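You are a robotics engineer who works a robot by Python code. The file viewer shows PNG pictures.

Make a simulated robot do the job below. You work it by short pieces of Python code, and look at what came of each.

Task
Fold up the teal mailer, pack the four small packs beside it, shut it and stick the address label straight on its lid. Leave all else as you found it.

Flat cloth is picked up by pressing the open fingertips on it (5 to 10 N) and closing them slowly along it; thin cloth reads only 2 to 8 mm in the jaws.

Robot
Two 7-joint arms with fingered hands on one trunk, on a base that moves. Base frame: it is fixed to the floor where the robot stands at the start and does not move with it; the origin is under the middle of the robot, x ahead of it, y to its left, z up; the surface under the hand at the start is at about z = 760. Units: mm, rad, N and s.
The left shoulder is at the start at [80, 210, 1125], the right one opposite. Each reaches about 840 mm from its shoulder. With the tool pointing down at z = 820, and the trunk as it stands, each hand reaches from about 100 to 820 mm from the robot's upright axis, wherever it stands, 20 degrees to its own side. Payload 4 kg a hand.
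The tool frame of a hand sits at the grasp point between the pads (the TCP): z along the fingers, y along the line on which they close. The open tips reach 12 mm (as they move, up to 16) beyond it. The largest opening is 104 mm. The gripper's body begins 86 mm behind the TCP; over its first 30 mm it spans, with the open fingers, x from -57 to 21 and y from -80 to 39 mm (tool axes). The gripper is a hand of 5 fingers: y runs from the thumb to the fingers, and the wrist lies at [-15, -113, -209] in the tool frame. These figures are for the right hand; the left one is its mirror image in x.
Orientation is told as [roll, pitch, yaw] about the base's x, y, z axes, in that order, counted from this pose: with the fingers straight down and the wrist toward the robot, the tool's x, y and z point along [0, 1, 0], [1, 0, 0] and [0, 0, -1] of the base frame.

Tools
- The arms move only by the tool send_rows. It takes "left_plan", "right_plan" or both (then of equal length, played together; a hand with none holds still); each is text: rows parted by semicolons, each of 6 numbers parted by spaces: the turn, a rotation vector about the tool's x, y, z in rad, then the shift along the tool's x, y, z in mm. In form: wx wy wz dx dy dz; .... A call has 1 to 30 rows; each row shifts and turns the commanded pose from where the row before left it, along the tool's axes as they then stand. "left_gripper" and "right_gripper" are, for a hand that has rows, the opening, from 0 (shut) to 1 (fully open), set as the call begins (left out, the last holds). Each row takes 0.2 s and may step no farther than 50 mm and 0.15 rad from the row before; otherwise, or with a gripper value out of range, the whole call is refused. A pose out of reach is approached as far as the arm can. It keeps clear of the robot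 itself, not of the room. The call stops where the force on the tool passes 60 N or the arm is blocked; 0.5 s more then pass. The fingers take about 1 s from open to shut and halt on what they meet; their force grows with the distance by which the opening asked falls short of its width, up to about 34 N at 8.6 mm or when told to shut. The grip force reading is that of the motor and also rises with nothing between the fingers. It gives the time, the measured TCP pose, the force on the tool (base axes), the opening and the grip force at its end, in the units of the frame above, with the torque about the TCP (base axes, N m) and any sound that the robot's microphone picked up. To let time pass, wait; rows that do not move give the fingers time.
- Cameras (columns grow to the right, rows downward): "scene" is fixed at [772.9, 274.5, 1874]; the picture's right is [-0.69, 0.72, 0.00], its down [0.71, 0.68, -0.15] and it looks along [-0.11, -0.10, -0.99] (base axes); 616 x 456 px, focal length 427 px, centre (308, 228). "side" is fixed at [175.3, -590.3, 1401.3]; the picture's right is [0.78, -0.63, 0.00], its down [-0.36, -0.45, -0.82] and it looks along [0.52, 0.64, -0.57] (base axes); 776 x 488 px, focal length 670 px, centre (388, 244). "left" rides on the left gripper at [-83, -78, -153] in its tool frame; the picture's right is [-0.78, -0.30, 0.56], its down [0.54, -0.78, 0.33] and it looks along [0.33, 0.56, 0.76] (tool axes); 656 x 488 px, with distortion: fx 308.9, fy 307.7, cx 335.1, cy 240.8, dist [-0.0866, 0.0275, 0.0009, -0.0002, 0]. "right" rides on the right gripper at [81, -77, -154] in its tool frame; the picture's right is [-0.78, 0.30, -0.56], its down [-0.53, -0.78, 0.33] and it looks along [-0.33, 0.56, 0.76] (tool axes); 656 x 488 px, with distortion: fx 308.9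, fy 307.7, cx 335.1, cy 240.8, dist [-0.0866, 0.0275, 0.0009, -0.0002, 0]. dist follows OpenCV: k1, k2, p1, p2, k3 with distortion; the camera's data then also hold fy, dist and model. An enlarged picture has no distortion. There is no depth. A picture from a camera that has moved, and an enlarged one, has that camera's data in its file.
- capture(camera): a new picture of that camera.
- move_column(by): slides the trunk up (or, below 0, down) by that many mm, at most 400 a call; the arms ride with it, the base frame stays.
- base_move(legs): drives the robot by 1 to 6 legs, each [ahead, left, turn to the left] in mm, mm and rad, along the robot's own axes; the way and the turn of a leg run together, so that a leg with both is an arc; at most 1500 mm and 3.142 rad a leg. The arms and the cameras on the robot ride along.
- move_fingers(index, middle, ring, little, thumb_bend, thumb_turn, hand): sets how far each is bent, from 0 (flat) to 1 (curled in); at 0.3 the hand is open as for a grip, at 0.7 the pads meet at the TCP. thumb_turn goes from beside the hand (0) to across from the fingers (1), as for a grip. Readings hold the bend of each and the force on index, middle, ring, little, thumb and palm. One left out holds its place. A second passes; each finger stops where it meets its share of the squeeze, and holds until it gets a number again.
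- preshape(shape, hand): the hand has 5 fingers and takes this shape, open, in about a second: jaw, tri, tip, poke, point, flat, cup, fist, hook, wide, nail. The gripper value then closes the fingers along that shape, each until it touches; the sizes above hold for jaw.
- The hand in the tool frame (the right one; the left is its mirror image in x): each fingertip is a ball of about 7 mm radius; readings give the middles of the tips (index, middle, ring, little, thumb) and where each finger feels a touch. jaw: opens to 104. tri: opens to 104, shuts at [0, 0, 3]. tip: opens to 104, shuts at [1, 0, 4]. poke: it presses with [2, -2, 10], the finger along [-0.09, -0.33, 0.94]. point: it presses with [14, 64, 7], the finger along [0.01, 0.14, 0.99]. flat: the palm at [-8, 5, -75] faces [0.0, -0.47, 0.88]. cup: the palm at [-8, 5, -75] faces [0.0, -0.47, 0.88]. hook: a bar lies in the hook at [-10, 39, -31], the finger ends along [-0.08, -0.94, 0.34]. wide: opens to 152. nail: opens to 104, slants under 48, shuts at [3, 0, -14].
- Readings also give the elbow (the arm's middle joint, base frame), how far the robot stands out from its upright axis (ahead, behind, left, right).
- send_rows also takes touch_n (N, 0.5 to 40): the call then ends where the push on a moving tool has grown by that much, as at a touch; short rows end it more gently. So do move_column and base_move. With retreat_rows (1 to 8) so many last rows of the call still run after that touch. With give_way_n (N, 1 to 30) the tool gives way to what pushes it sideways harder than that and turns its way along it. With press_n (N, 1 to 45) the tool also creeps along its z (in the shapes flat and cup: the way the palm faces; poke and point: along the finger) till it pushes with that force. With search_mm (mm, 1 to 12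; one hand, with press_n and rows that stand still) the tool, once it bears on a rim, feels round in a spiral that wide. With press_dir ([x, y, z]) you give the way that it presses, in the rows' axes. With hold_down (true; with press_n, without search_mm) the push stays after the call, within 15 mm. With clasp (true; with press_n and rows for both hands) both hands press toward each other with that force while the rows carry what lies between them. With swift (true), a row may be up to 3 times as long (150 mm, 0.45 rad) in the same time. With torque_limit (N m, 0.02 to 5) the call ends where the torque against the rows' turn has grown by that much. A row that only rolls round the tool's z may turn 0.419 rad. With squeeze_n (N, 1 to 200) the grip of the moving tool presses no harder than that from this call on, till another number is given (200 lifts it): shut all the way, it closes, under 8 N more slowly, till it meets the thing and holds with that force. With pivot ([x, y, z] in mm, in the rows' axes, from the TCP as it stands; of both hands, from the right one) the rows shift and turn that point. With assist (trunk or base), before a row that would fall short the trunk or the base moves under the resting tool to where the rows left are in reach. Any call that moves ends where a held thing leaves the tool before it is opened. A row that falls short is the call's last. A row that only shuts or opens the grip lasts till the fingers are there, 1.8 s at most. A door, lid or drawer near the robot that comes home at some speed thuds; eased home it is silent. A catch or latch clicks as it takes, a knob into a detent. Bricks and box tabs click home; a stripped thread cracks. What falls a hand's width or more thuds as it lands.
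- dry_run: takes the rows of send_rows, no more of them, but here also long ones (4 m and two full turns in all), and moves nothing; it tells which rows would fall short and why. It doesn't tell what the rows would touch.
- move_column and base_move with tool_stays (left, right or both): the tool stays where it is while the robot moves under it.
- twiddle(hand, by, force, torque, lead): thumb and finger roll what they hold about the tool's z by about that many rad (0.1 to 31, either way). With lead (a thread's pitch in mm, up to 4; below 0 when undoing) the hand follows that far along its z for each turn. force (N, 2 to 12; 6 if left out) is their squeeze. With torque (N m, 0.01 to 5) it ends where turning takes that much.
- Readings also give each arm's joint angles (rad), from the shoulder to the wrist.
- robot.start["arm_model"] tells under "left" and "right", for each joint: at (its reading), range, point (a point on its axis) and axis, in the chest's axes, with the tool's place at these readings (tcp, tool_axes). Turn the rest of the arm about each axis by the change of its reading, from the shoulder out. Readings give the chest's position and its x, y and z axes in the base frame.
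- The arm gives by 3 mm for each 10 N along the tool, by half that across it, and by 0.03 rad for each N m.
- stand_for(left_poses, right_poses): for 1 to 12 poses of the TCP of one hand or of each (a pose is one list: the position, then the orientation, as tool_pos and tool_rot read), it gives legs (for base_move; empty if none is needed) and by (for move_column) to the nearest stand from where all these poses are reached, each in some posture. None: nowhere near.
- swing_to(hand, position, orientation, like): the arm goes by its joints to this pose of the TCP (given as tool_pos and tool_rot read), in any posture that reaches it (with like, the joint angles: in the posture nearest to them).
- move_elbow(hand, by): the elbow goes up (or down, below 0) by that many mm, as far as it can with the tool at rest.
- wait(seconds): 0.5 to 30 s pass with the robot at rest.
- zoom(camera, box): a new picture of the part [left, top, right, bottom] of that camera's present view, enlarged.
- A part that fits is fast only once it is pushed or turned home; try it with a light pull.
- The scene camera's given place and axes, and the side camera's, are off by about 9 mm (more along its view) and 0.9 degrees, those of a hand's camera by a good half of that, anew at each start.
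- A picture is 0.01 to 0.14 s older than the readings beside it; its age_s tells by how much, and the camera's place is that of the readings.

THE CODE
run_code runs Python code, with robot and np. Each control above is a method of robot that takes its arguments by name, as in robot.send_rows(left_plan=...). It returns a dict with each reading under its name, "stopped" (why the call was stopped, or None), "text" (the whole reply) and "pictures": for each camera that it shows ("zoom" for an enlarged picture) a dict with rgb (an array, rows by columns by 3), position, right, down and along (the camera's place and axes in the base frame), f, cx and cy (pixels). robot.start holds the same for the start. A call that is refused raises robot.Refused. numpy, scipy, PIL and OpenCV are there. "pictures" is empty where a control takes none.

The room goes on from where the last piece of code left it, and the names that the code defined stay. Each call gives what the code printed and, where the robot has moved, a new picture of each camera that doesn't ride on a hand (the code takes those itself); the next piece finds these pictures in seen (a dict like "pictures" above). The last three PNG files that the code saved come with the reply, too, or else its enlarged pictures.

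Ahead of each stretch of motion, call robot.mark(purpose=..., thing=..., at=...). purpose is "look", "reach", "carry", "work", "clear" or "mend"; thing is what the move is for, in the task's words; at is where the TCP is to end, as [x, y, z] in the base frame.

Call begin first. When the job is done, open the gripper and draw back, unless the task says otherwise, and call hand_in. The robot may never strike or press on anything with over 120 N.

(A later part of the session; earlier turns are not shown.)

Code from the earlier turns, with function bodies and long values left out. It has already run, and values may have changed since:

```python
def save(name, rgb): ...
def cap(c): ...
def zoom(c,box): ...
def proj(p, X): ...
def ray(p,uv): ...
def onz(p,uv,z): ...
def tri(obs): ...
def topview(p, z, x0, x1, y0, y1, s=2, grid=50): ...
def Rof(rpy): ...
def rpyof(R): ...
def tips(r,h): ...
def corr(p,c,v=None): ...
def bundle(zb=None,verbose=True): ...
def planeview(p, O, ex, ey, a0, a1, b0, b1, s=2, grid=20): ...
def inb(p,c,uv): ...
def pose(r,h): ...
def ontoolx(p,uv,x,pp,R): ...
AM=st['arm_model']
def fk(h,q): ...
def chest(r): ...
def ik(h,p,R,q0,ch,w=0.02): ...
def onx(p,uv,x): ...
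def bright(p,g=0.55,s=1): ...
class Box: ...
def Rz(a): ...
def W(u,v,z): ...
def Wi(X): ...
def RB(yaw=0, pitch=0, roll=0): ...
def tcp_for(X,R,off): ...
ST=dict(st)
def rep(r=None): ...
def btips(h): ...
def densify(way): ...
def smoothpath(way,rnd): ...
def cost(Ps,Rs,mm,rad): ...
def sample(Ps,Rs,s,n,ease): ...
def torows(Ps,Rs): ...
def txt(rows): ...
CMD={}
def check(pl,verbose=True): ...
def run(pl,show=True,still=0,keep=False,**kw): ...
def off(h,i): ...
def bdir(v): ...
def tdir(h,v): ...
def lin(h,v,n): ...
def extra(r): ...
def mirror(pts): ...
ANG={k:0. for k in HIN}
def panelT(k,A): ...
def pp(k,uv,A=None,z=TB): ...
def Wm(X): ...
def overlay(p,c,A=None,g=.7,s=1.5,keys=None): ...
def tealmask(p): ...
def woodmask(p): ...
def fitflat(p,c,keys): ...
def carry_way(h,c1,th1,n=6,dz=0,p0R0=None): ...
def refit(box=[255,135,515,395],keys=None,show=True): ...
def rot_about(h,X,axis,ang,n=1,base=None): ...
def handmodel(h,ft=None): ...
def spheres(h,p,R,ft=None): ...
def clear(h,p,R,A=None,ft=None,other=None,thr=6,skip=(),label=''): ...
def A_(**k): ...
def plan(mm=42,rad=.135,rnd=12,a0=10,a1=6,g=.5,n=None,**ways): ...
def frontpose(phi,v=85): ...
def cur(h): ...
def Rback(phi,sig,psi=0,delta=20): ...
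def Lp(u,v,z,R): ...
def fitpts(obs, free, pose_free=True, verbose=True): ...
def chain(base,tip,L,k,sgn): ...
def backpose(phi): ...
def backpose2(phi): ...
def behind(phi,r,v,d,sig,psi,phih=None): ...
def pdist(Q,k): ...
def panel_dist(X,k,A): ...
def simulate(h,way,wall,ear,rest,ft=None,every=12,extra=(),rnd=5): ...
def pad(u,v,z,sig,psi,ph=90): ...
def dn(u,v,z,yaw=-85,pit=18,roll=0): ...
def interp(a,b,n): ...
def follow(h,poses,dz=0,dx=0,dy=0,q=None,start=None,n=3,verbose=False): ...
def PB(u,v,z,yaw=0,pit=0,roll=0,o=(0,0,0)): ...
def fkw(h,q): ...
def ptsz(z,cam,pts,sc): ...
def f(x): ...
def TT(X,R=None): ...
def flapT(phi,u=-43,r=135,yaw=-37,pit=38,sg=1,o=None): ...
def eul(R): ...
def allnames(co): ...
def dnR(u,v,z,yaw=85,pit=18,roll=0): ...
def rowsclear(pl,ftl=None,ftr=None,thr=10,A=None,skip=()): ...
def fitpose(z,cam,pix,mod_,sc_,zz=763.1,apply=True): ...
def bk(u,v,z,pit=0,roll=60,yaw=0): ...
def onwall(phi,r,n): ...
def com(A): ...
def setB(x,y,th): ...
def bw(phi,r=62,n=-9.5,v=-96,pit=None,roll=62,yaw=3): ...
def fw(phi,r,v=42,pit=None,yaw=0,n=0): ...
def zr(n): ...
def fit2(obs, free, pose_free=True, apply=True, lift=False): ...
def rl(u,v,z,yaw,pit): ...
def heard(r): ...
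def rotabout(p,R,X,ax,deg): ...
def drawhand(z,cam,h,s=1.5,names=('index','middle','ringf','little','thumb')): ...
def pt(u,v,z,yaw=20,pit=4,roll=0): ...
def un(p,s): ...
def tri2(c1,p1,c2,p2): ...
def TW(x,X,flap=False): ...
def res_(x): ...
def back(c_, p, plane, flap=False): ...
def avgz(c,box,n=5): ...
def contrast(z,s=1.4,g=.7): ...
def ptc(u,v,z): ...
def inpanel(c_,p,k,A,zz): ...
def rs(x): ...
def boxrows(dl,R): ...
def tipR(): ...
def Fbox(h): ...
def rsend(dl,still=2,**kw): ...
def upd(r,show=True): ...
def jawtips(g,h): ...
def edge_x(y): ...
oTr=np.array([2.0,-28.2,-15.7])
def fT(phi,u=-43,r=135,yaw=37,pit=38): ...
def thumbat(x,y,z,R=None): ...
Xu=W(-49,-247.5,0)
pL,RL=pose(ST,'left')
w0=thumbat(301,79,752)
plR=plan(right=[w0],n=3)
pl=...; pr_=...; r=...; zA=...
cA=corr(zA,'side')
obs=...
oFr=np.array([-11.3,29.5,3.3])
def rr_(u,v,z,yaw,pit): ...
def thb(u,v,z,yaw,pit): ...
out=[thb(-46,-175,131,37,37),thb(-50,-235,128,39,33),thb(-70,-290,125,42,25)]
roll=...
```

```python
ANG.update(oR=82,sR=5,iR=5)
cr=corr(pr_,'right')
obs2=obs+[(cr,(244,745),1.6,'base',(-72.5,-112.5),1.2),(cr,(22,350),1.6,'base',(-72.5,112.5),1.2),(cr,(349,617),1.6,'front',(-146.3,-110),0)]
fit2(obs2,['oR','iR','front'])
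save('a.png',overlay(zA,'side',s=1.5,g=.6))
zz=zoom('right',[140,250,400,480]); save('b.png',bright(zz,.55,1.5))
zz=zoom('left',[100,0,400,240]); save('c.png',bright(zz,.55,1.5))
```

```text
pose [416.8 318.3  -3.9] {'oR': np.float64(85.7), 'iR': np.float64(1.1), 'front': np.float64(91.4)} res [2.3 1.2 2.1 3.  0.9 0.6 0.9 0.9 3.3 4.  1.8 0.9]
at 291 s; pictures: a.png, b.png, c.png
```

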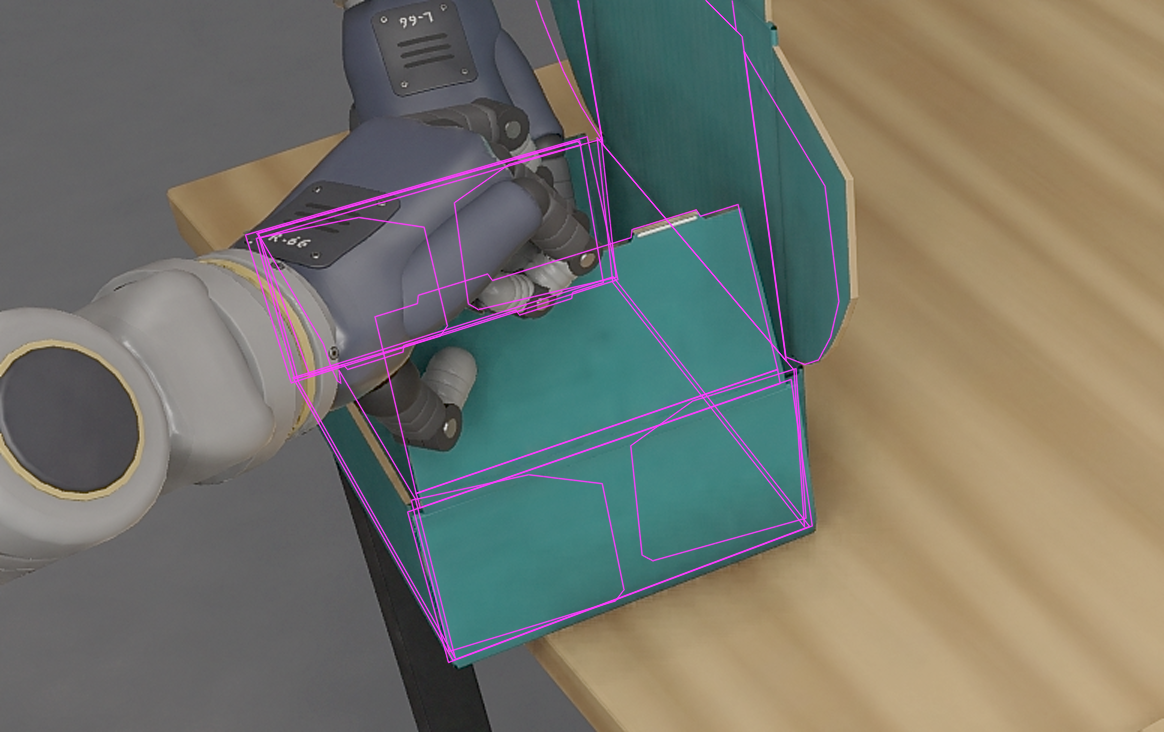

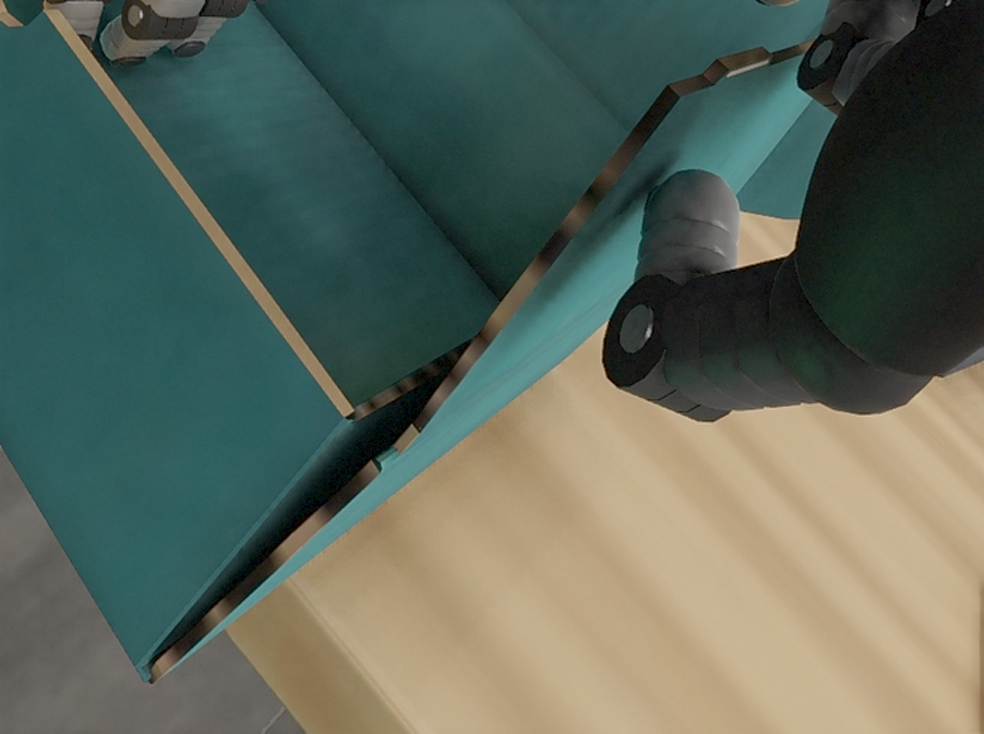

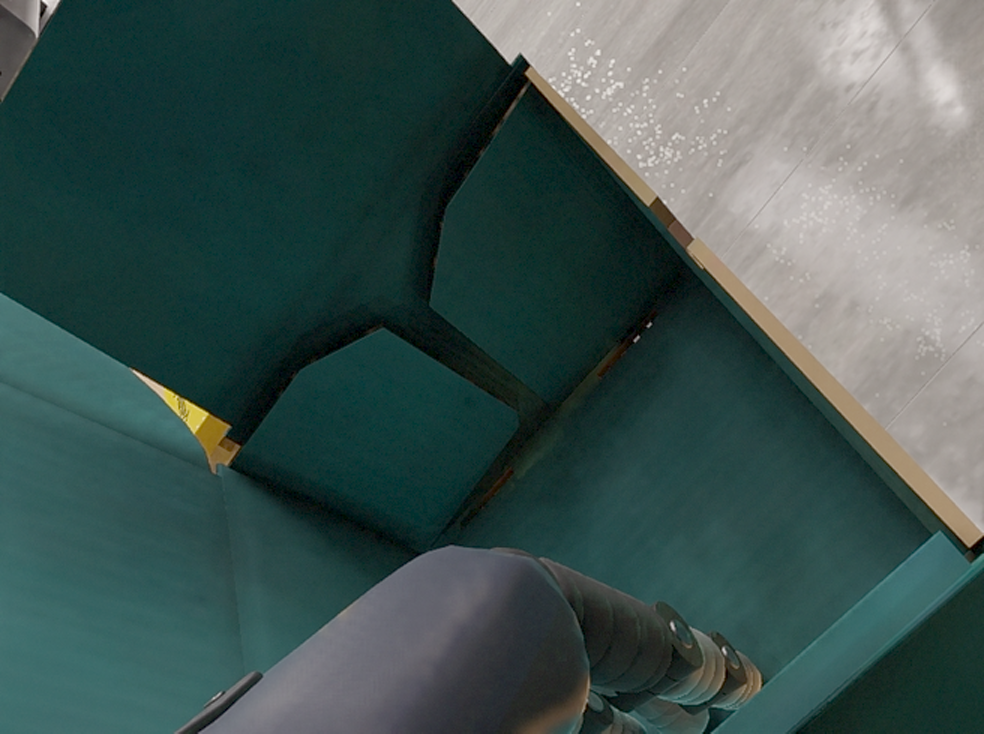

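```python
def dry(h,poses,start=None):
    p0,R0_=start or cur(h)
    rows=torows([p0]+[p for p,R in poses],[R0_]+[R for p,R in poses])
    return robot.dry_run(**{h+'_plan':txt(rows)})['text']
def mk(ys,ps):
    out=[thb(-46,-175,131,37,37),thb(-50,-235,128,38,28),thb(-70,-290,130,ys[0],ps[0])]
    pts=[(-22,-259,96),(-20,-216,116),(-14,-176,131),(-6,-122,136),(0,-84,129),(5,-73,105),(3,-68.5,87)]
    return out,[rr_(*q_,y,p) for q_,y,p in zip(pts,ys[1:],ps[1:])]+[rr_(3,-63.5,67.5,90,12),rr_(3,-61.5,47,90,0),PB(-7,-111,17,94,0)]
for ys,ps in (([42,42,52,63,73,82,87,90],[25,14,17,20,22,24,25,25]),([38,38,44,52,66,80,87,90],[14,8,8,8,12,18,22,22]),([38,38,42,48,62,78,86,90],[10,5,4,4,8,14,18,20])):
    o,ro=mk(ys,ps); res,q=follow('right',o+ro); print([(a,c,float(d)) for a,b,c,d in res]); print(dry('right',o+ro))
```

```text
[(0, 2, 0.64), (0, 2, 0.48), (0, 2, 0.25), (0, 2, 0.27), (0, 2, 0.25), (0, 1, 0.0), (1, 1, 0.05), (0, 1, 0.14), (0, 1, 0.5), (0, 1, 0.64), (0, 1, 0.64), (0, 1, 0.66), (0, 6, 0.72)]
every row is in reach
right fingertips at the last pose, as now bent (base frame): [[401.0, 235.0, 792.0], [411.0, 205.0, 826.0], [427.0, 202.0, 833.0], [438.0, 201.0, 840.0], [400.0, 180.0, 793.0]]
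[(0, 2, 0.64), (0, 2, 0.48), (0, 2, 0.27), (0, 2, 0.35), (0, 1, 0.44), (0, 1, 0.37), (0, 1, 0.32), (0, 1, 0.45), (0, 1, 0.64), (0, 6, 0.69), (0, 6, 0.72), (0, 6, 0.72), (0, 6, 0.73)]
every row is in reach
right fingertips at the last pose, as now bent (base frame): [[401.0, 235.0, 792.0], [411.0, 205.0, 826.0], [427.0, 202.0, 833.0], [438.0, 201.0, 840.0], [400.0, 180.0, 793.0]]
[(0, 2, 0.64), (0, 2, 0.48), (0, 2, 0.28), (0, 2, 0.37), (0, 1, 0.47), (0, 1, 0.47), (0, 1, 0.47), (0, 1, 0.58), (0, 1, 0.71), (0, 6, 0.7), (0, 6, 0.73), (0, 6, 0.72), (0, 6, 0.74)]
every row is in reach
right fingertips at the last pose, as now bent (base frame): [[401.0, 235.0, 792.0], [411.0, 204.0, 826.0], [427.0, 202.0, 833.0], [438.0, 201.0, 840.0], [400.0, 180.0, 793.0]]
at 291 s; pictures: scene, side
```

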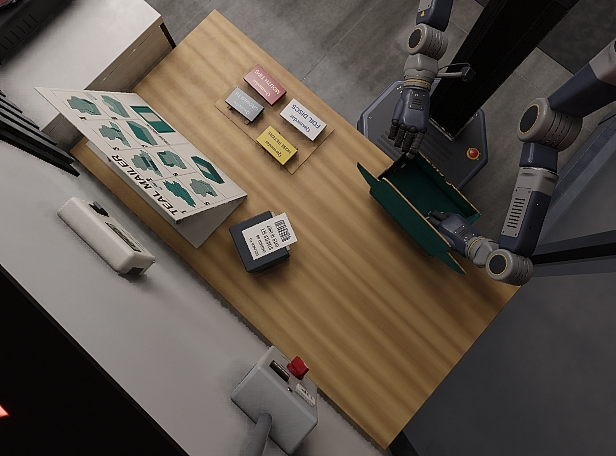

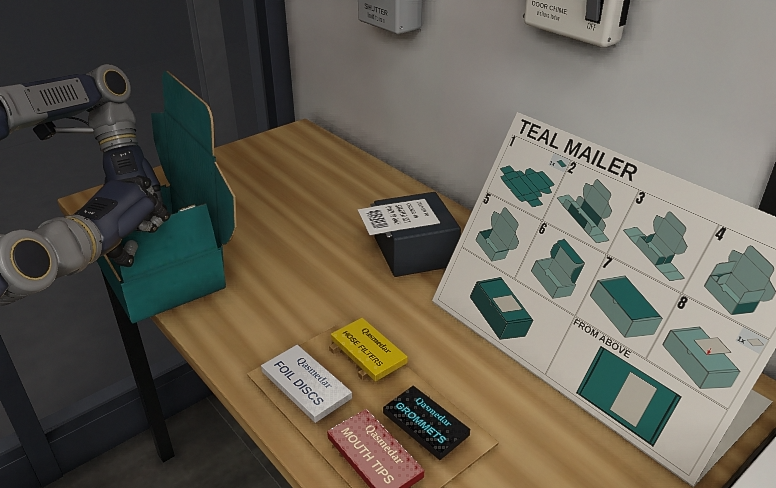

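```python
out=[thb(-46,-175,131,37,37),thb(-50,-235,130,38,27),thb(-72,-290,128,38,14)]
pl=plan(right=out,mm=32)
robot.mark(purpose='reach',thing='right side flap of the teal mailer (from outside, to roll it over the ears)',at=[float(x) for x in out[-1][0]])
r=run(pl); heard(r)
r=robot.preshape(shape='jaw',hand='right'); upd(r,False); print(ST['right_finger forces'],ST.get('left_still pressing with'),ST['left_ft_force'])
zA=zoom('side',[45,150,285,340]); save('a.png',bright(zA,.6,1.5))
pr_=cap('right'); save('b.png',bright(pr_,.7,1.6))
```

```text
t 292.5 stopped: None
  * left_still pressing with 14
  * left_touch [None, [8.9, 61.5, 11.2], None, None, None]
  * right joints allow a turn about the tool's z of [2.269, -0.349]
  left tcp [424.9 417.  775.5] box [ 1.3 99.  15. ] rpy [   0.3    1.4 -101.1] F(box) [ 0.2  1.4 14. ] w 103.2 ff [0.1, 14.3, 0.1, 0.0, 0.0, 0.0] 
      q [ 0.11  0.35  0.41  1.06  0.35 -1.77 -2.24] elbow [193.2, 383.6, 1027.3]
  right tcp [353.4  49.5 878.7] box [ -44.8 -272.5  118.2] rpy [  0.1 -14.   34.5] F(box) [ 0.1 -1.  -0.3] w 39.9 ff [0.0, 0.0, 0.1, 0.0, 0.1, 0.0] 
      q [-1.4  -0.92  0.52  2.02 -0.17 -0.4   0.76] elbow [53.6, -279.3, 1144.0]
[0.1, 0.1, 0.0, 0.1, 0.0, 0.1] 14 [-0.4, 1.5, 14.3]
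at 294 s; pictures: scene, side, a.png, b.png
```

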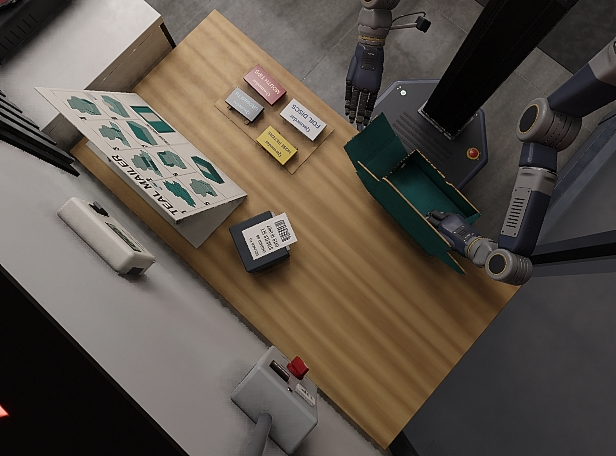

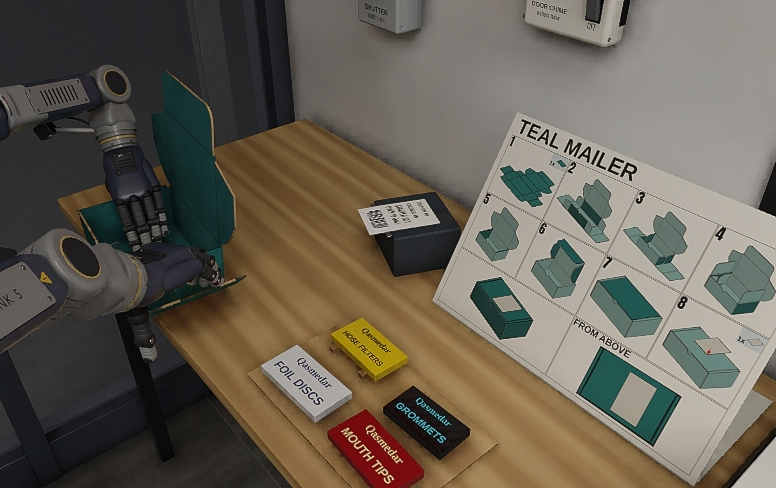

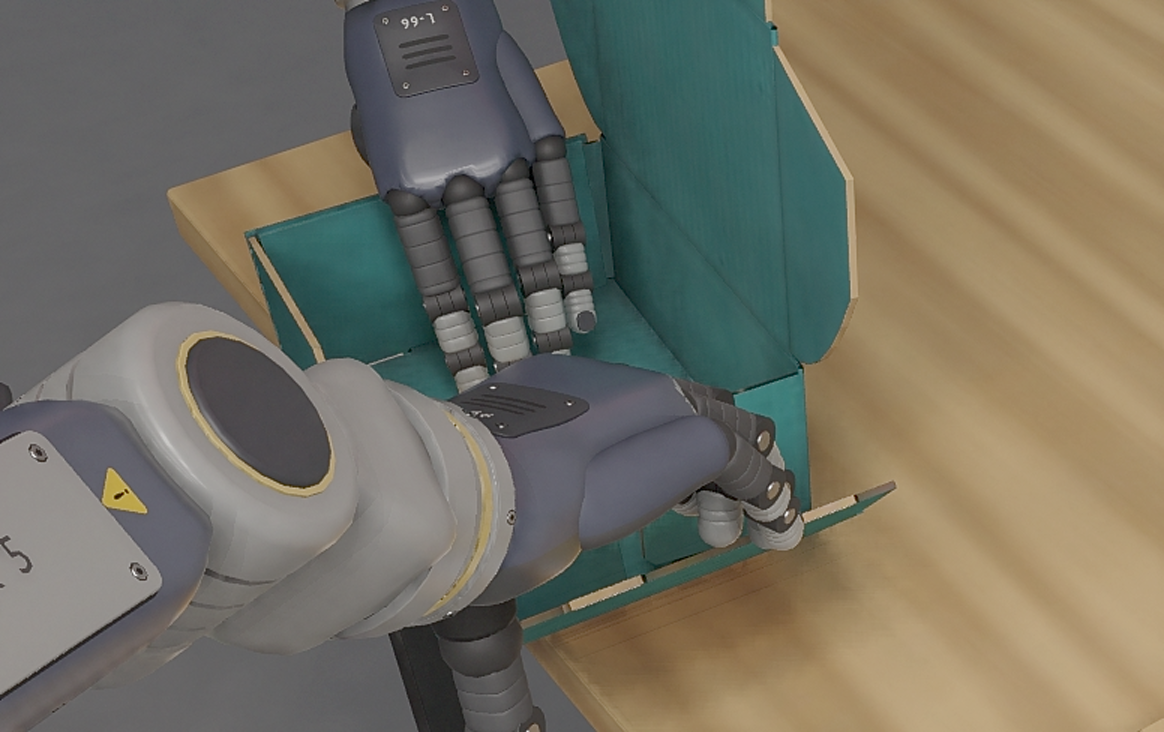

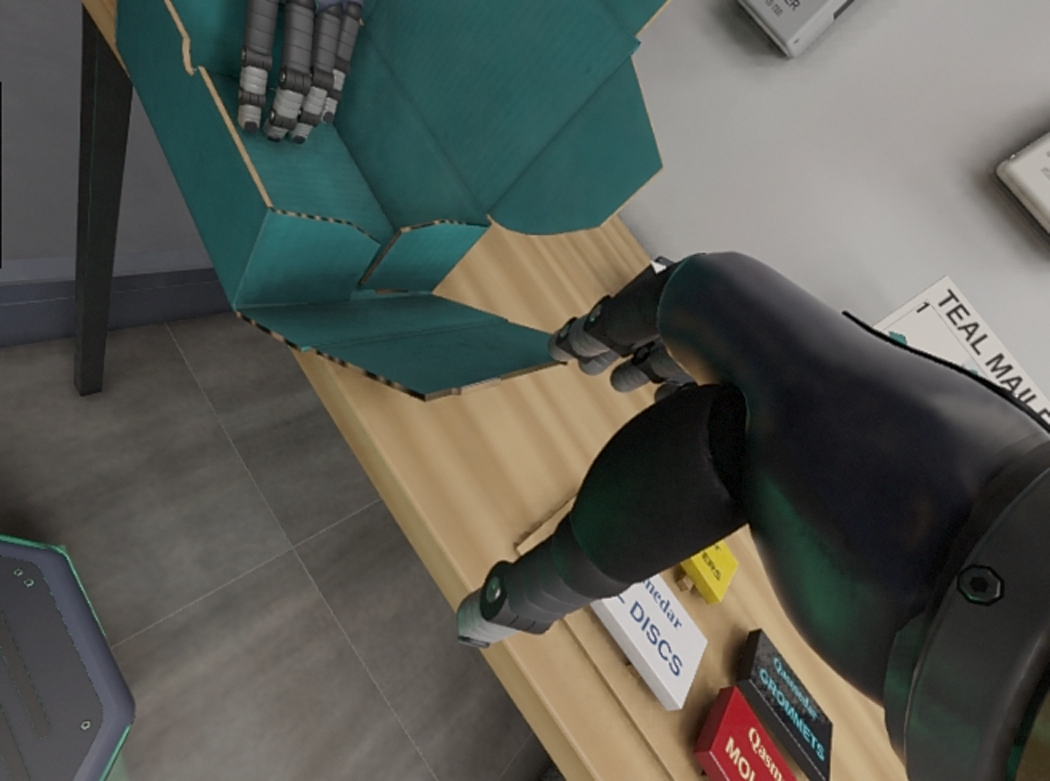

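```python
cA=corr(zA,'side'); cr=corr(pr_,'right')
obs=[(cA,(893,482),1.5,'iR',(65.8,-268),2.7),(cA,(566,601),1.5,'iR',(-50,-271),2.7),(cA,(640,576),1.5,'iR',(-26,-271),2.7),(cA,(801,371),1.5,'ebR',(145.5,-110),0),(cA,(250,238),1.5,'front',(-146.3,110),0),
(cr,(425,395),1.6,'iR',(-65.8,-268),2.7),(cr,(236,311),1.6,'base',(-72.5,-112),1.2),(cr,(270,208),1.6,'front',(-146.3,-110),0),(cr,(302,349),1.6,'oR',(-73,-188),1.3),(cr,(433,294),1.6,'oR',(73,-112.5),2.7),
(cr,(381,243),1.6,'efR',(-129.6,-176.2),1.3),(cr,(400,231),1.6,'ebR',(129.6,-176.2),1.3),(cr,(490,225),1.6,'ebR',(145.5,-110),0),(cr,(199,68),1.6,'front',(-146.3,-11),0),
(cA,(851,180),1.5,'dR',(256,-168),1.3),(cA,(855,297),1.5,'dR',(208.5,-168),1.3),(cr,(662,167),1.6,'dR',(256,-168),1.3)]
ANG.update(oR=42,sR=2,iR=2); fit2(obs,['oR','iR','front','back','efR','ebR','lid'])
print(btips('right')); print(pp('iR',[(0,-271)]).round())
save('a.png',overlay(pr_,'right',s=1.6))
```

```text
pose [419.  319.1  -4. ] {'oR': np.float64(39.1), 'iR': np.float64(-1.0), 'front': np.float64(90.0), 'back': np.float64(85.4), 'efR': np.float64(86.1), 'ebR': np.float64(91.5), 'lid': np.float64(-0.9)} res [1.5 1.8 1.3 0.8 1.8 1.4 1.6 1.3 0.9 0.1 1.2 0.3 2.3 0.5 1.  0.9 1.7]
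[[  -7.8 -235.6  127. ]
 [  -1.9 -250.3  126.9]
 [  12.6 -261.6  130.6]
 [  12.7 -280.6  143.3]
 [ -90.5 -306.5  101.4]]
[[   0. -234.  104.]]
at 294 s; pictures: a.png
```

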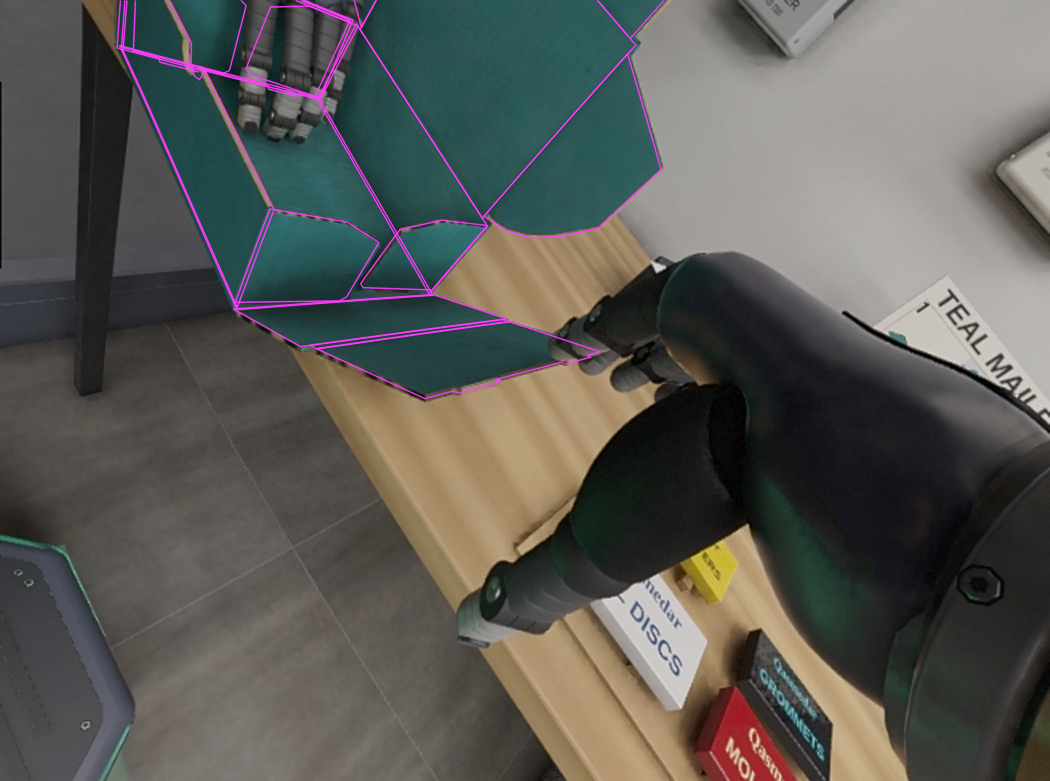

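```python
G=0.72; oI=np.array([6,44.5,4.]); oMi=np.array([-11,44.5,4.5])
def ri(u,v,z,yaw,pit): return PB(u,v,z,yaw,pit,0,oI)
roll1=[ri(-20,-254,104,38,19),ri(-22,-248,88,38,24),ri(-22,-224,108,40,22),ri(-21,-200,122,44,18),ri(-20,-172,131,49,14),ri(-19,-146,136,55,12),ri(-18,-119,136,62,11),ri(-16,-82,129,74,13),ri(-14,-62,110,84,16),ri(-13,-54,90,90,16)]
roll2=[ri(-13,-48,68,92,10),ri(-13,-47,52,93,5),ri(-13,-54,37,94,1),ri(-13,-65,25,94,0)]
res,q=follow('right',roll1+roll2); print([(a,c,float(d)) for a,b,c,d in res]); print(dry('right',roll1+roll2))
ft=jawtips(G,'right')
sts=[(39,0),(39,0),(50,0),(60,0),(70,0),(80,0),(90,0),(90,43),(90,64),(90,84),(90,104),(90,119),(90,136),(90,150)]
for P_,(o,f) in zip(roll1+roll2,sts):
    A=dict(ANG); A.update(oR=o,sR=f*.45,iR=f*.55,efR=90); clear('right',*P_,A=A,ft=ft,thr=6,label=str((o,f,Wi(P_[0]).round().tolist())))
```

```text
[(0, 2, 0.3), (0, 2, 0.37), (0, 2, 0.37), (0, 2, 0.37), (0, 1, 0.34), (0, 1, 0.27), (0, 1, 0.3), (0, 1, 0.38), (0, 1, 0.57), (0, 6, 0.67), (0, 6, 0.67), (0, 6, 0.68), (0, 6, 0.68), (0, 6, 0.7)]
every row is in reach
right fingertips at the last pose, as now bent (base frame): [[403.0, 265.0, 787.0], [419.0, 269.0, 787.0], [436.0, 268.0, 790.0], [449.0, 260.0, 806.0], [408.0, 151.0, 789.0]]
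(39, 0, [-50.0, -285.0, 93.0]) hands 281 (index_tip-middle) {}
(39, 0, [-52.0, -279.0, 74.0]) hands 273 (index_tip-middle) {'index/iR': 2}
(50, 0, [-51.0, -256.0, 95.0]) hands 253 (index_tip-middle) {'index/iR': 0}
(60, 0, [-48.0, -235.0, 112.0]) hands 233 (index_tip-middle) {'index/iR': -1}
(70, 0, [-44.0, -209.0, 124.0]) hands 209 (index_tip-middle) {'index/iR': -4, 'index_tip/iR': 3, 'middle/iR': 4}
(80, 0, [-40.0, -186.0, 131.0]) hands 186 (index_tip-middle) {'index/iR': -5, 'index_tip/iR': 1, 'middle/iR': 2}
(90, 0, [-34.0, -161.0, 131.0]) hands 162 (index_tip-middle) {'index/iR': -5, 'index_tip/iR': -2, 'middle/iR': 0, 'middle_tip/iR': 6}
(90, 43, [-22.0, -126.0, 123.0]) hands 126 (index_tip-middle) {'index_tip/iR': 3, 'middle_tip/iR': 5}
(90, 64, [-13.0, -106.0, 102.0]) hands 99 (index_tip-middle) {'index/iR': 2, 'index_tip/iR': -4, 'middle/iR': 2, 'middle_tip/iR': -4, 'ringf_tip/iR': 1}
(90, 84, [-7.0, -98.0, 82.0]) hands 82 (middle_tip-middle) {'index/iR': 1, 'index_tip/iR': -6, 'middle/iR': 0, 'middle_tip/iR': -6, 'ringf/iR': 4, 'ringf_tip/iR': -2}
(90, 104, [-5.0, -92.0, 64.0]) hands 68 (ringf-ringf) {'index/iR': 0, 'index_tip/iR': -6, 'middle/iR': 0, 'middle_tip/iR': -7, 'ringf/iR': 4, 'ringf_tip/iR': -3}
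(90, 119, [-5.0, -91.0, 52.0]) hands 61 (ringf-ringf) {'index/iR': 2, 'index_tip/iR': -4, 'middle/iR': 2, 'middle_tip/iR': -4, 'ringf_tip/iR': 0}
(90, 136, [-4.0, -98.0, 40.0]) hands 63 (ringf-ringf) {'index/iR': 5, 'index_tip/iR': 0, 'middle_tip/iR': 0, 'ringf_tip/iR': 5}
(90, 150, [-4.0, -109.0, 29.0]) hands 71 (ringf-ringf) {'index/iR': 5, 'index_tip/iR': 0, 'middle_tip/iR': 1, 'ringf_tip/iR': 5}
at 294 s; pictures: scene, side
```

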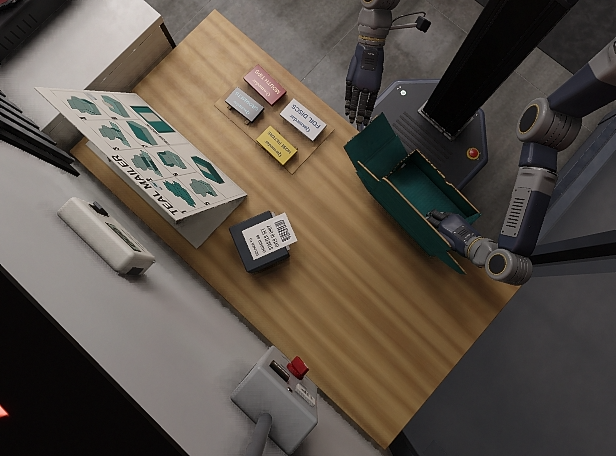

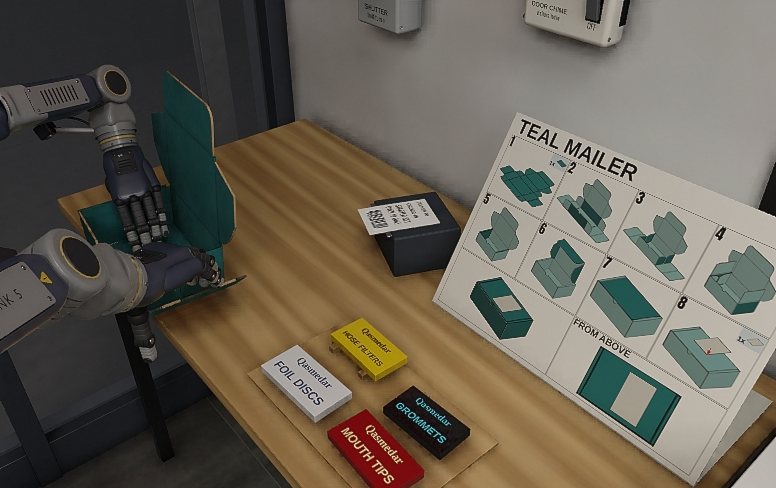

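```python
way=roll1[:7]+[ri(-16,-92,132,70,14)]
pl=plan(right=way,mm=26,a0=10,a1=10)
print(len(pl['right'][0])-1, robot.dry_run(right_plan=txt(torows(*pl['right'])))['text'][:60])
robot.mark(purpose='work',thing='right side wall of the teal mailer (roll it over the ears)',at=[float(x) for x in way[-1][0]])
r=run(pl,right_gripper=G,squeeze_n=200); heard(r)
zA=zoom('side',[45,150,285,340]); save('a.png',bright(zA,.6,1.5))
pr_=cap('right'); save('b.png',bright(pr_,.7,1.6))
zz=zoom('left',[100,0,400,240]); save('c.png',bright(zz,.55,1.5))
```

```text
10 every row is in reach
right fingertips at the last pose, as 
t 296.3 stopped: None
  * left_still pressing with 14
  * left_touch [None, [8.8, 61.6, 11.5], None, None, None]
  * right_touch [[10.3, 46.3, 11.7], None, None, None, None]
  * right joints allow a turn about the tool's z of [4.712, -0.349]
  left tcp [424.7 416.9 775.4] box [-1.1 98.  14.9] rpy [   0.4    1.4 -101.1] F(box) [-0.1  1.7 13.6] w 102.8 ff [0.1, 13.7, 0.0, 0.0, 0.1, 0.0] 
      q [ 0.11  0.35  0.41  1.05  0.35 -1.77 -2.24] elbow [194.4, 387.5, 1024.4]
  right tcp [384.2 184.9 886.6] box [ -25.4 -136.3  126.2] rpy [  0.2 -14.1  65.7] F(box) [-0.9 -2.4  0.5] w 75.9 ff [2.4, 0.1, 0.0, 0.0, 0.0, 0.0] 
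      q [-1.86 -0.54  1.05  1.79  0.84 -0.68 -0.5 ] elbow [140.1, -199.1, 1061.3]
at 297 s; pictures: scene, side, a.png, b.png, c.png
```

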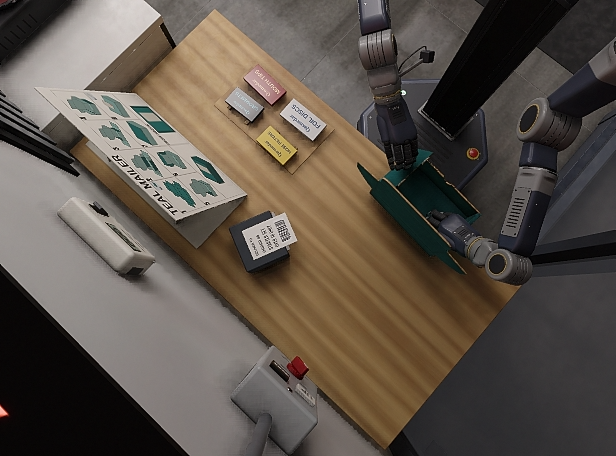

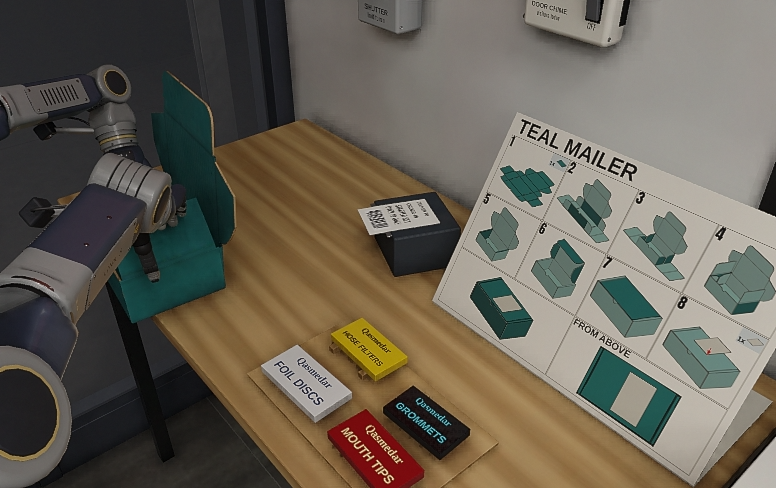

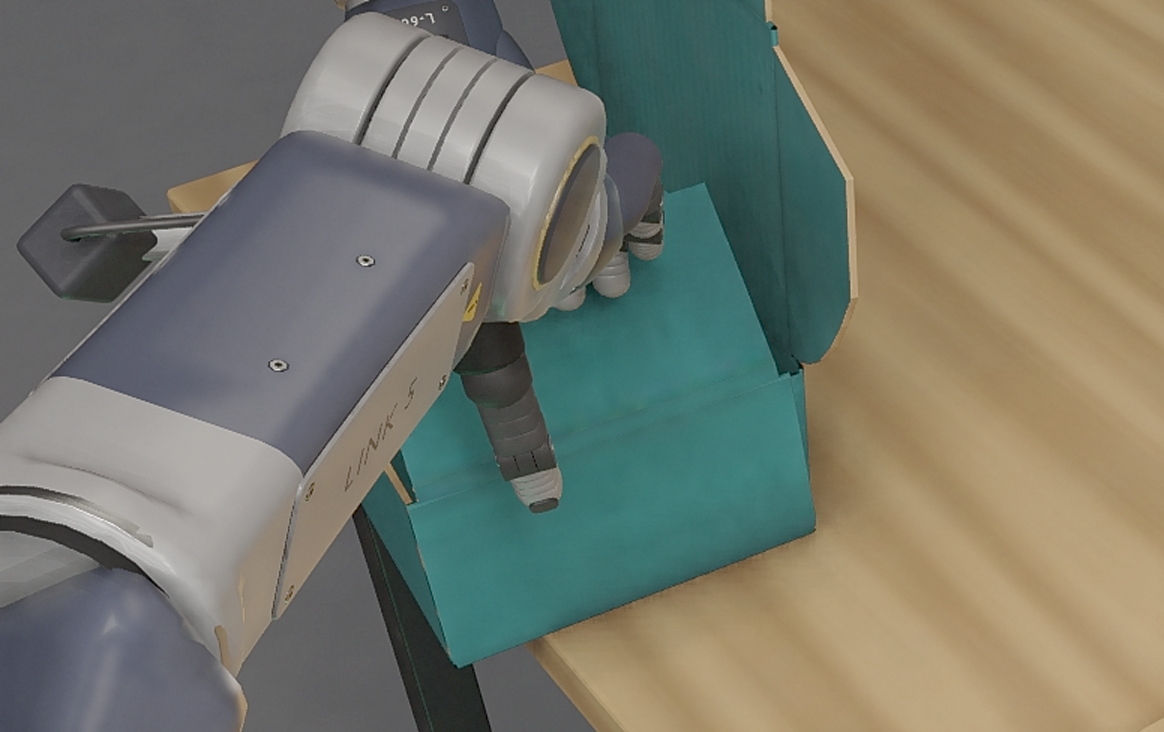

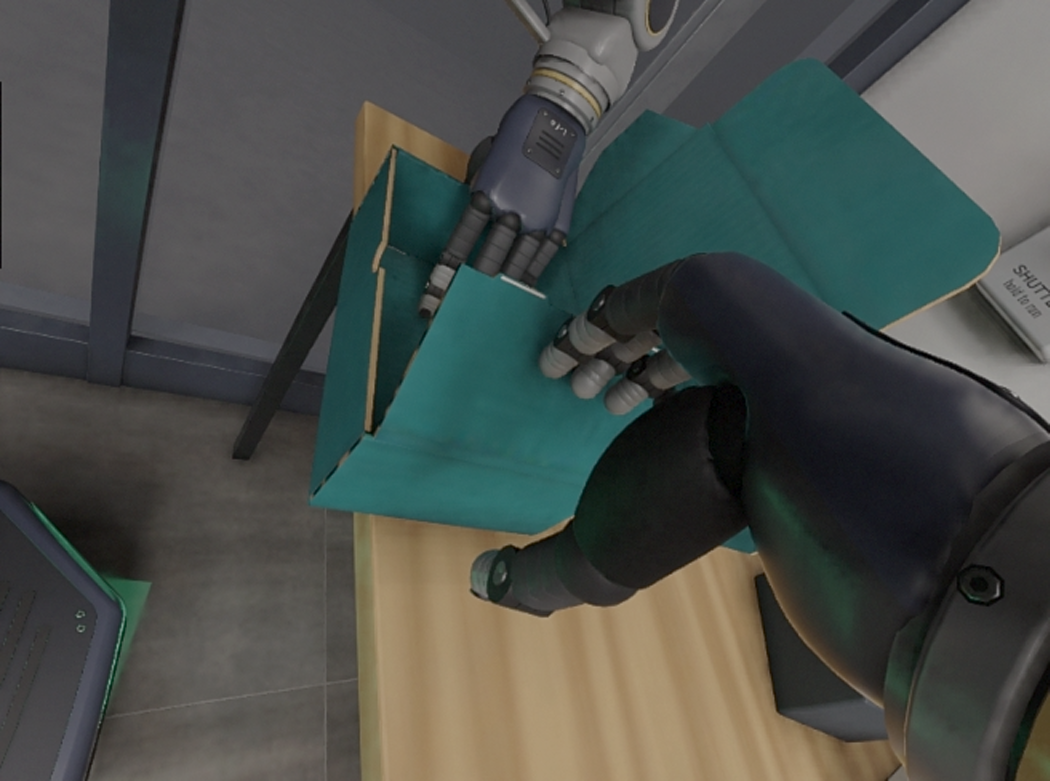

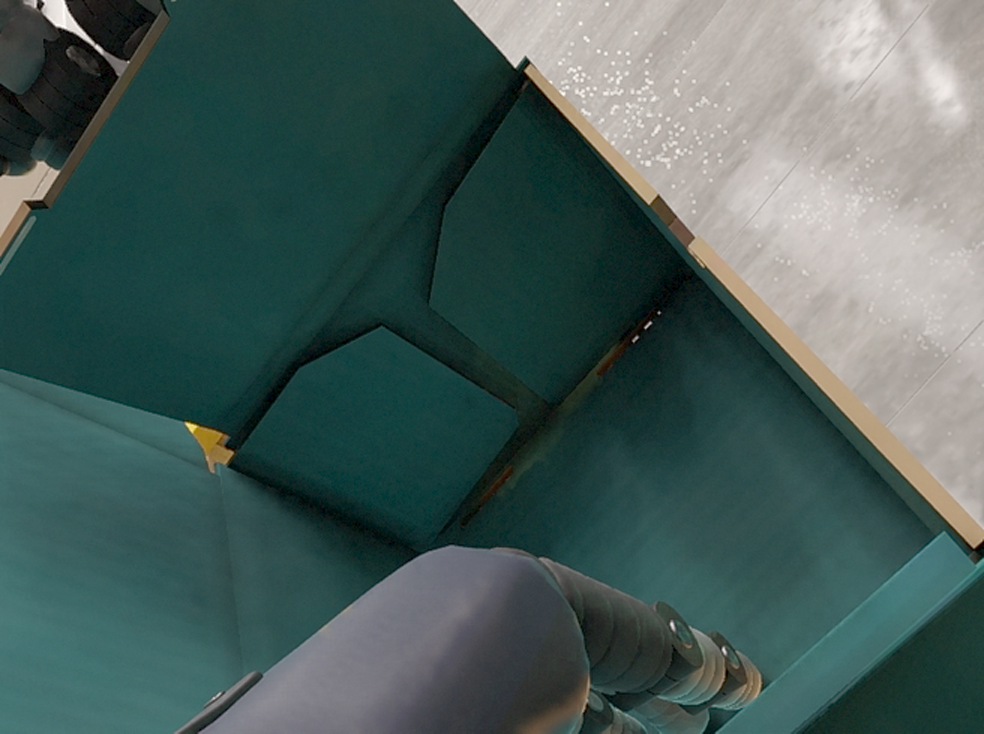

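```python
roll3=[rr_(-2,-88,127,77,17),rr_(3,-72,105,86,22),rr_(3,-68,87,90,23),rr_(3,-63.5,67.5,91,12),rr_(3,-61.5,47,92,0)]
pl=plan(right=roll3,mm=18,rad=.1,a0=12,a1=8)
t_=robot.dry_run(right_plan=txt(torows(*pl['right'])))['text']; print(len(pl['right'][0])-1,t_[:200])
if t_.startswith('every row'):
    robot.mark(purpose='work',thing='right inner wall of the teal mailer (fold it down inside)',at=[float(x) for x in roll3[-1][0]])
    r=run(pl,right_gripper=0.44); heard(r)
    print(btips('right'))
    pr_=cap('right'); save('b.png',bright(pr_,.7,1.6))
    zz=zoom('left',[100,0,400,240]); save('c.png',bright(zz,.55,1.5))
```

```text
10 every row is in reach
right fingertips at the last pose, as now bent (base frame): [[401.0, 274.0, 806.0], [418.0, 273.0, 807.0], [435.0, 273.0, 810.0], [449.0, 274.0, 825.0], [404.0, 184.0, 809.0]]
t 299.3 stopped: None
  * left_still pressing with 14
  * left_touch [None, [8.8, 61.8, 11.2], None, None, None]
  * right_touch [[6.4, 26.1, 8.5], [-7.2, 28.9, 11.7], None, None, [-0.1, -25.0, 3.0]]
  * right joints allow a turn about the tool's z of [0.524, -2.094]
  left tcp [424.6 417.4 775.1] box [-1.2 98.5 14.6] rpy [   0.3    1.4 -101.1] F(box) [-0.1 -0.  12.5] w 102.8 ff [0.0, 13.0, 0.0, 0.0, 0.1, 0.0] 
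      q [ 0.11  0.35  0.41  1.06  0.35 -1.77 -2.24] elbow [197.0, 381.7, 1023.3]
  right tcp [405.5 228.7 811.6] box [ -7.2 -91.1  51.1] rpy [-0.2  0.1 88.2] F(box) [ 0.3 -0.4  1.1] w 46.8 ff [0.4, 1.4, 0.0, 0.0, 1.4, 0.1] 
      q [-1.29  0.37  1.15  1.32  0.3  -1.35 -1.44] elbow [118.1, 62.3, 1032.3]
[[ -15.   -60.9   46.7]
 [   2.3  -60.3   46.7]
 [  19.1  -60.1   50.5]
 [  33.1  -56.5   63.9]
 [  -6.3 -122.9   48.1]]
at 299 s; pictures: scene, side, b.png, c.png
```

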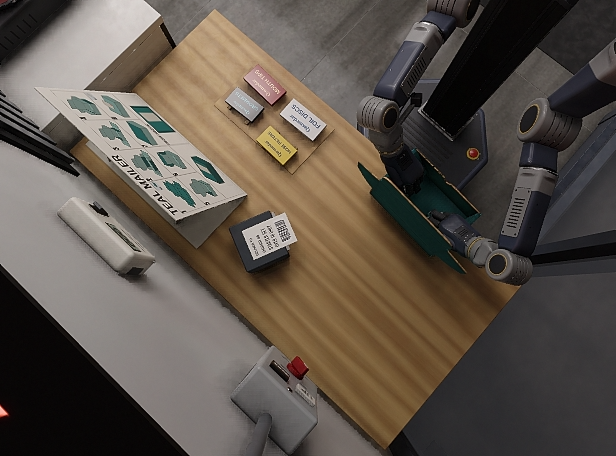

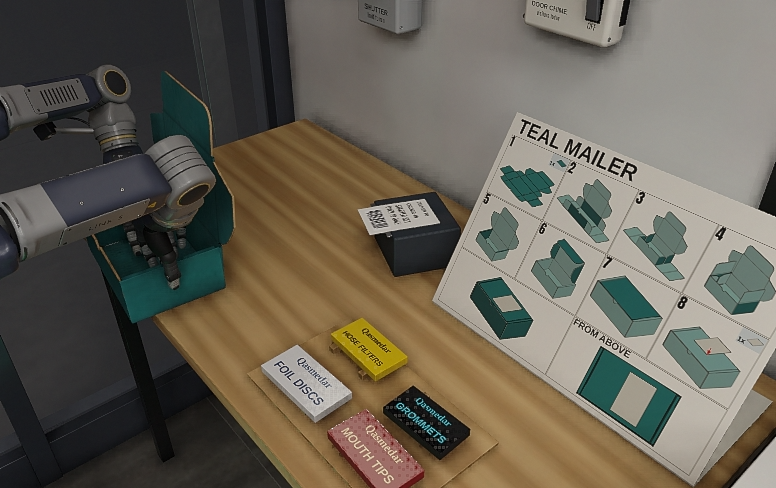

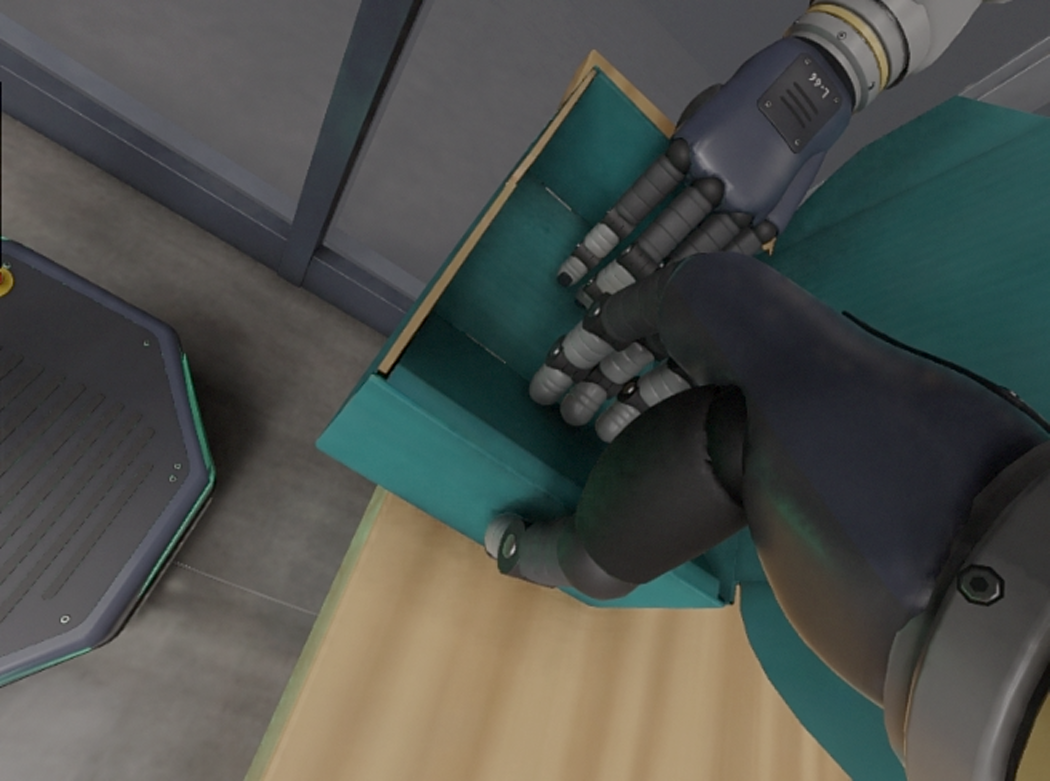

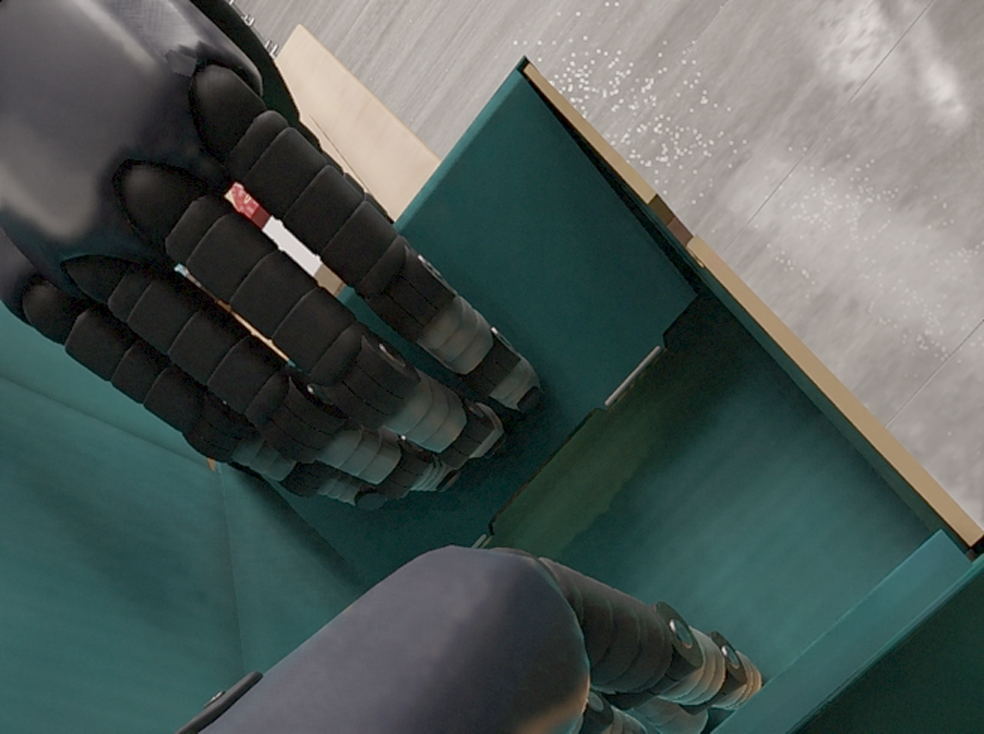

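```python
robot.mark(purpose='work',thing='right inner wall of the teal mailer (press it out against the ears)',at=[float(x) for x in PB(-7,-111,17,94,0)[0]])
r=run(plan(right=[PB(-7,-98,33,92,0)],n=3,mm=10,a0=10,a1=10),right_gripper=0.31,show=False,keep=True); print(r['stopped'],ST['right_ft_force'],ST['right_finger forces'])
r=run(plan(right=[PB(-7,-105,20,93,0)],n=3,mm=10,a0=10,a1=10),right_gripper=0.17,show=False,keep=True); print(r['stopped'],ST['right_ft_force'],ST['right_finger forces']); heard(r)
r=run(plan(right=[PB(-7,-111,17,94,0)],n=3),right_gripper=0.0,still=5); heard(r)
print(btips('right'),ST['right_fingertips'])
zz=zoom('left',[220,30,360,170]); save('c.png',bright(zz,.45,1.5))
zz=zoom('right',[190,170,350,310]); save('b.png',bright(zz,.55,1.5))
```

```text
None [-0.1, -4.0, 7.7] [3.7, 0.1, 0.1, 0.1, 6.8, 0.0]
None [-0.6, -7.7, 16.7] [7.9, 2.1, 0.2, 0.0, 17.1, 0.0]
t 303.7 stopped: None
  * left_mean force [0.45, 0.7, 14.83]
  * left_still pressing with 14
  * left_touch [None, [8.9, 63.5, 11.0], None, None, None]
  * right_mean force [2.17, 3.28, 8.71]
  * right_touch [[6.9, 8.7, 2.9], [-9.5, 7.0, 2.6], [-26.6, 6.3, 0.2], None, [0.6, -0.9, 0.1]]
  * right joints allow a turn about the tool's z of [0.524, -2.094]
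  * heard click, click
  left tcp [426.1 418.5 774.5] box [ 0.2 99.7 14. ] rpy [   0.3    1.1 -101.1] F(box) [ 0.9 -0.9 13.6] w 103.0 ff [0.0, 14.4, 0.0, 0.1, 0.0, 0.0] 
      q [ 0.11  0.35  0.41  1.05  0.35 -1.77 -2.24] elbow [194.6, 381.9, 1027.1]
  right tcp [405.8 213.1 780. ] box [  -5.8 -106.7   19.5] rpy [-0.1 -0.5 89.8] F(box) [1.1 4.7 8.5] w 12.6 ff [18.8, 8.6, 3.7, 0.3, 27.5, 0.0] 
      q [-1.23  0.35  1.17  1.22  0.34 -1.32 -1.57] elbow [125.4, 55.4, 1031.1]
HEARD ['heard: click, click']
[[ -13.3  -94.9   16.6]
 [   4.6  -95.    17.4]
 [  21.2  -94.1   19.5]
 [  37.2  -92.8   31.3]
 [  -7.9 -113.1   19.3]] [[6.7, 12.2, 3.0], [-11.2, 10.9, 2.3], [-27.8, 10.7, 0.2], [-43.9, 11.1, -11.6], [2.5, -6.3, 0.2]]
at 304 s; pictures: scene, side, c.png, b.png
```

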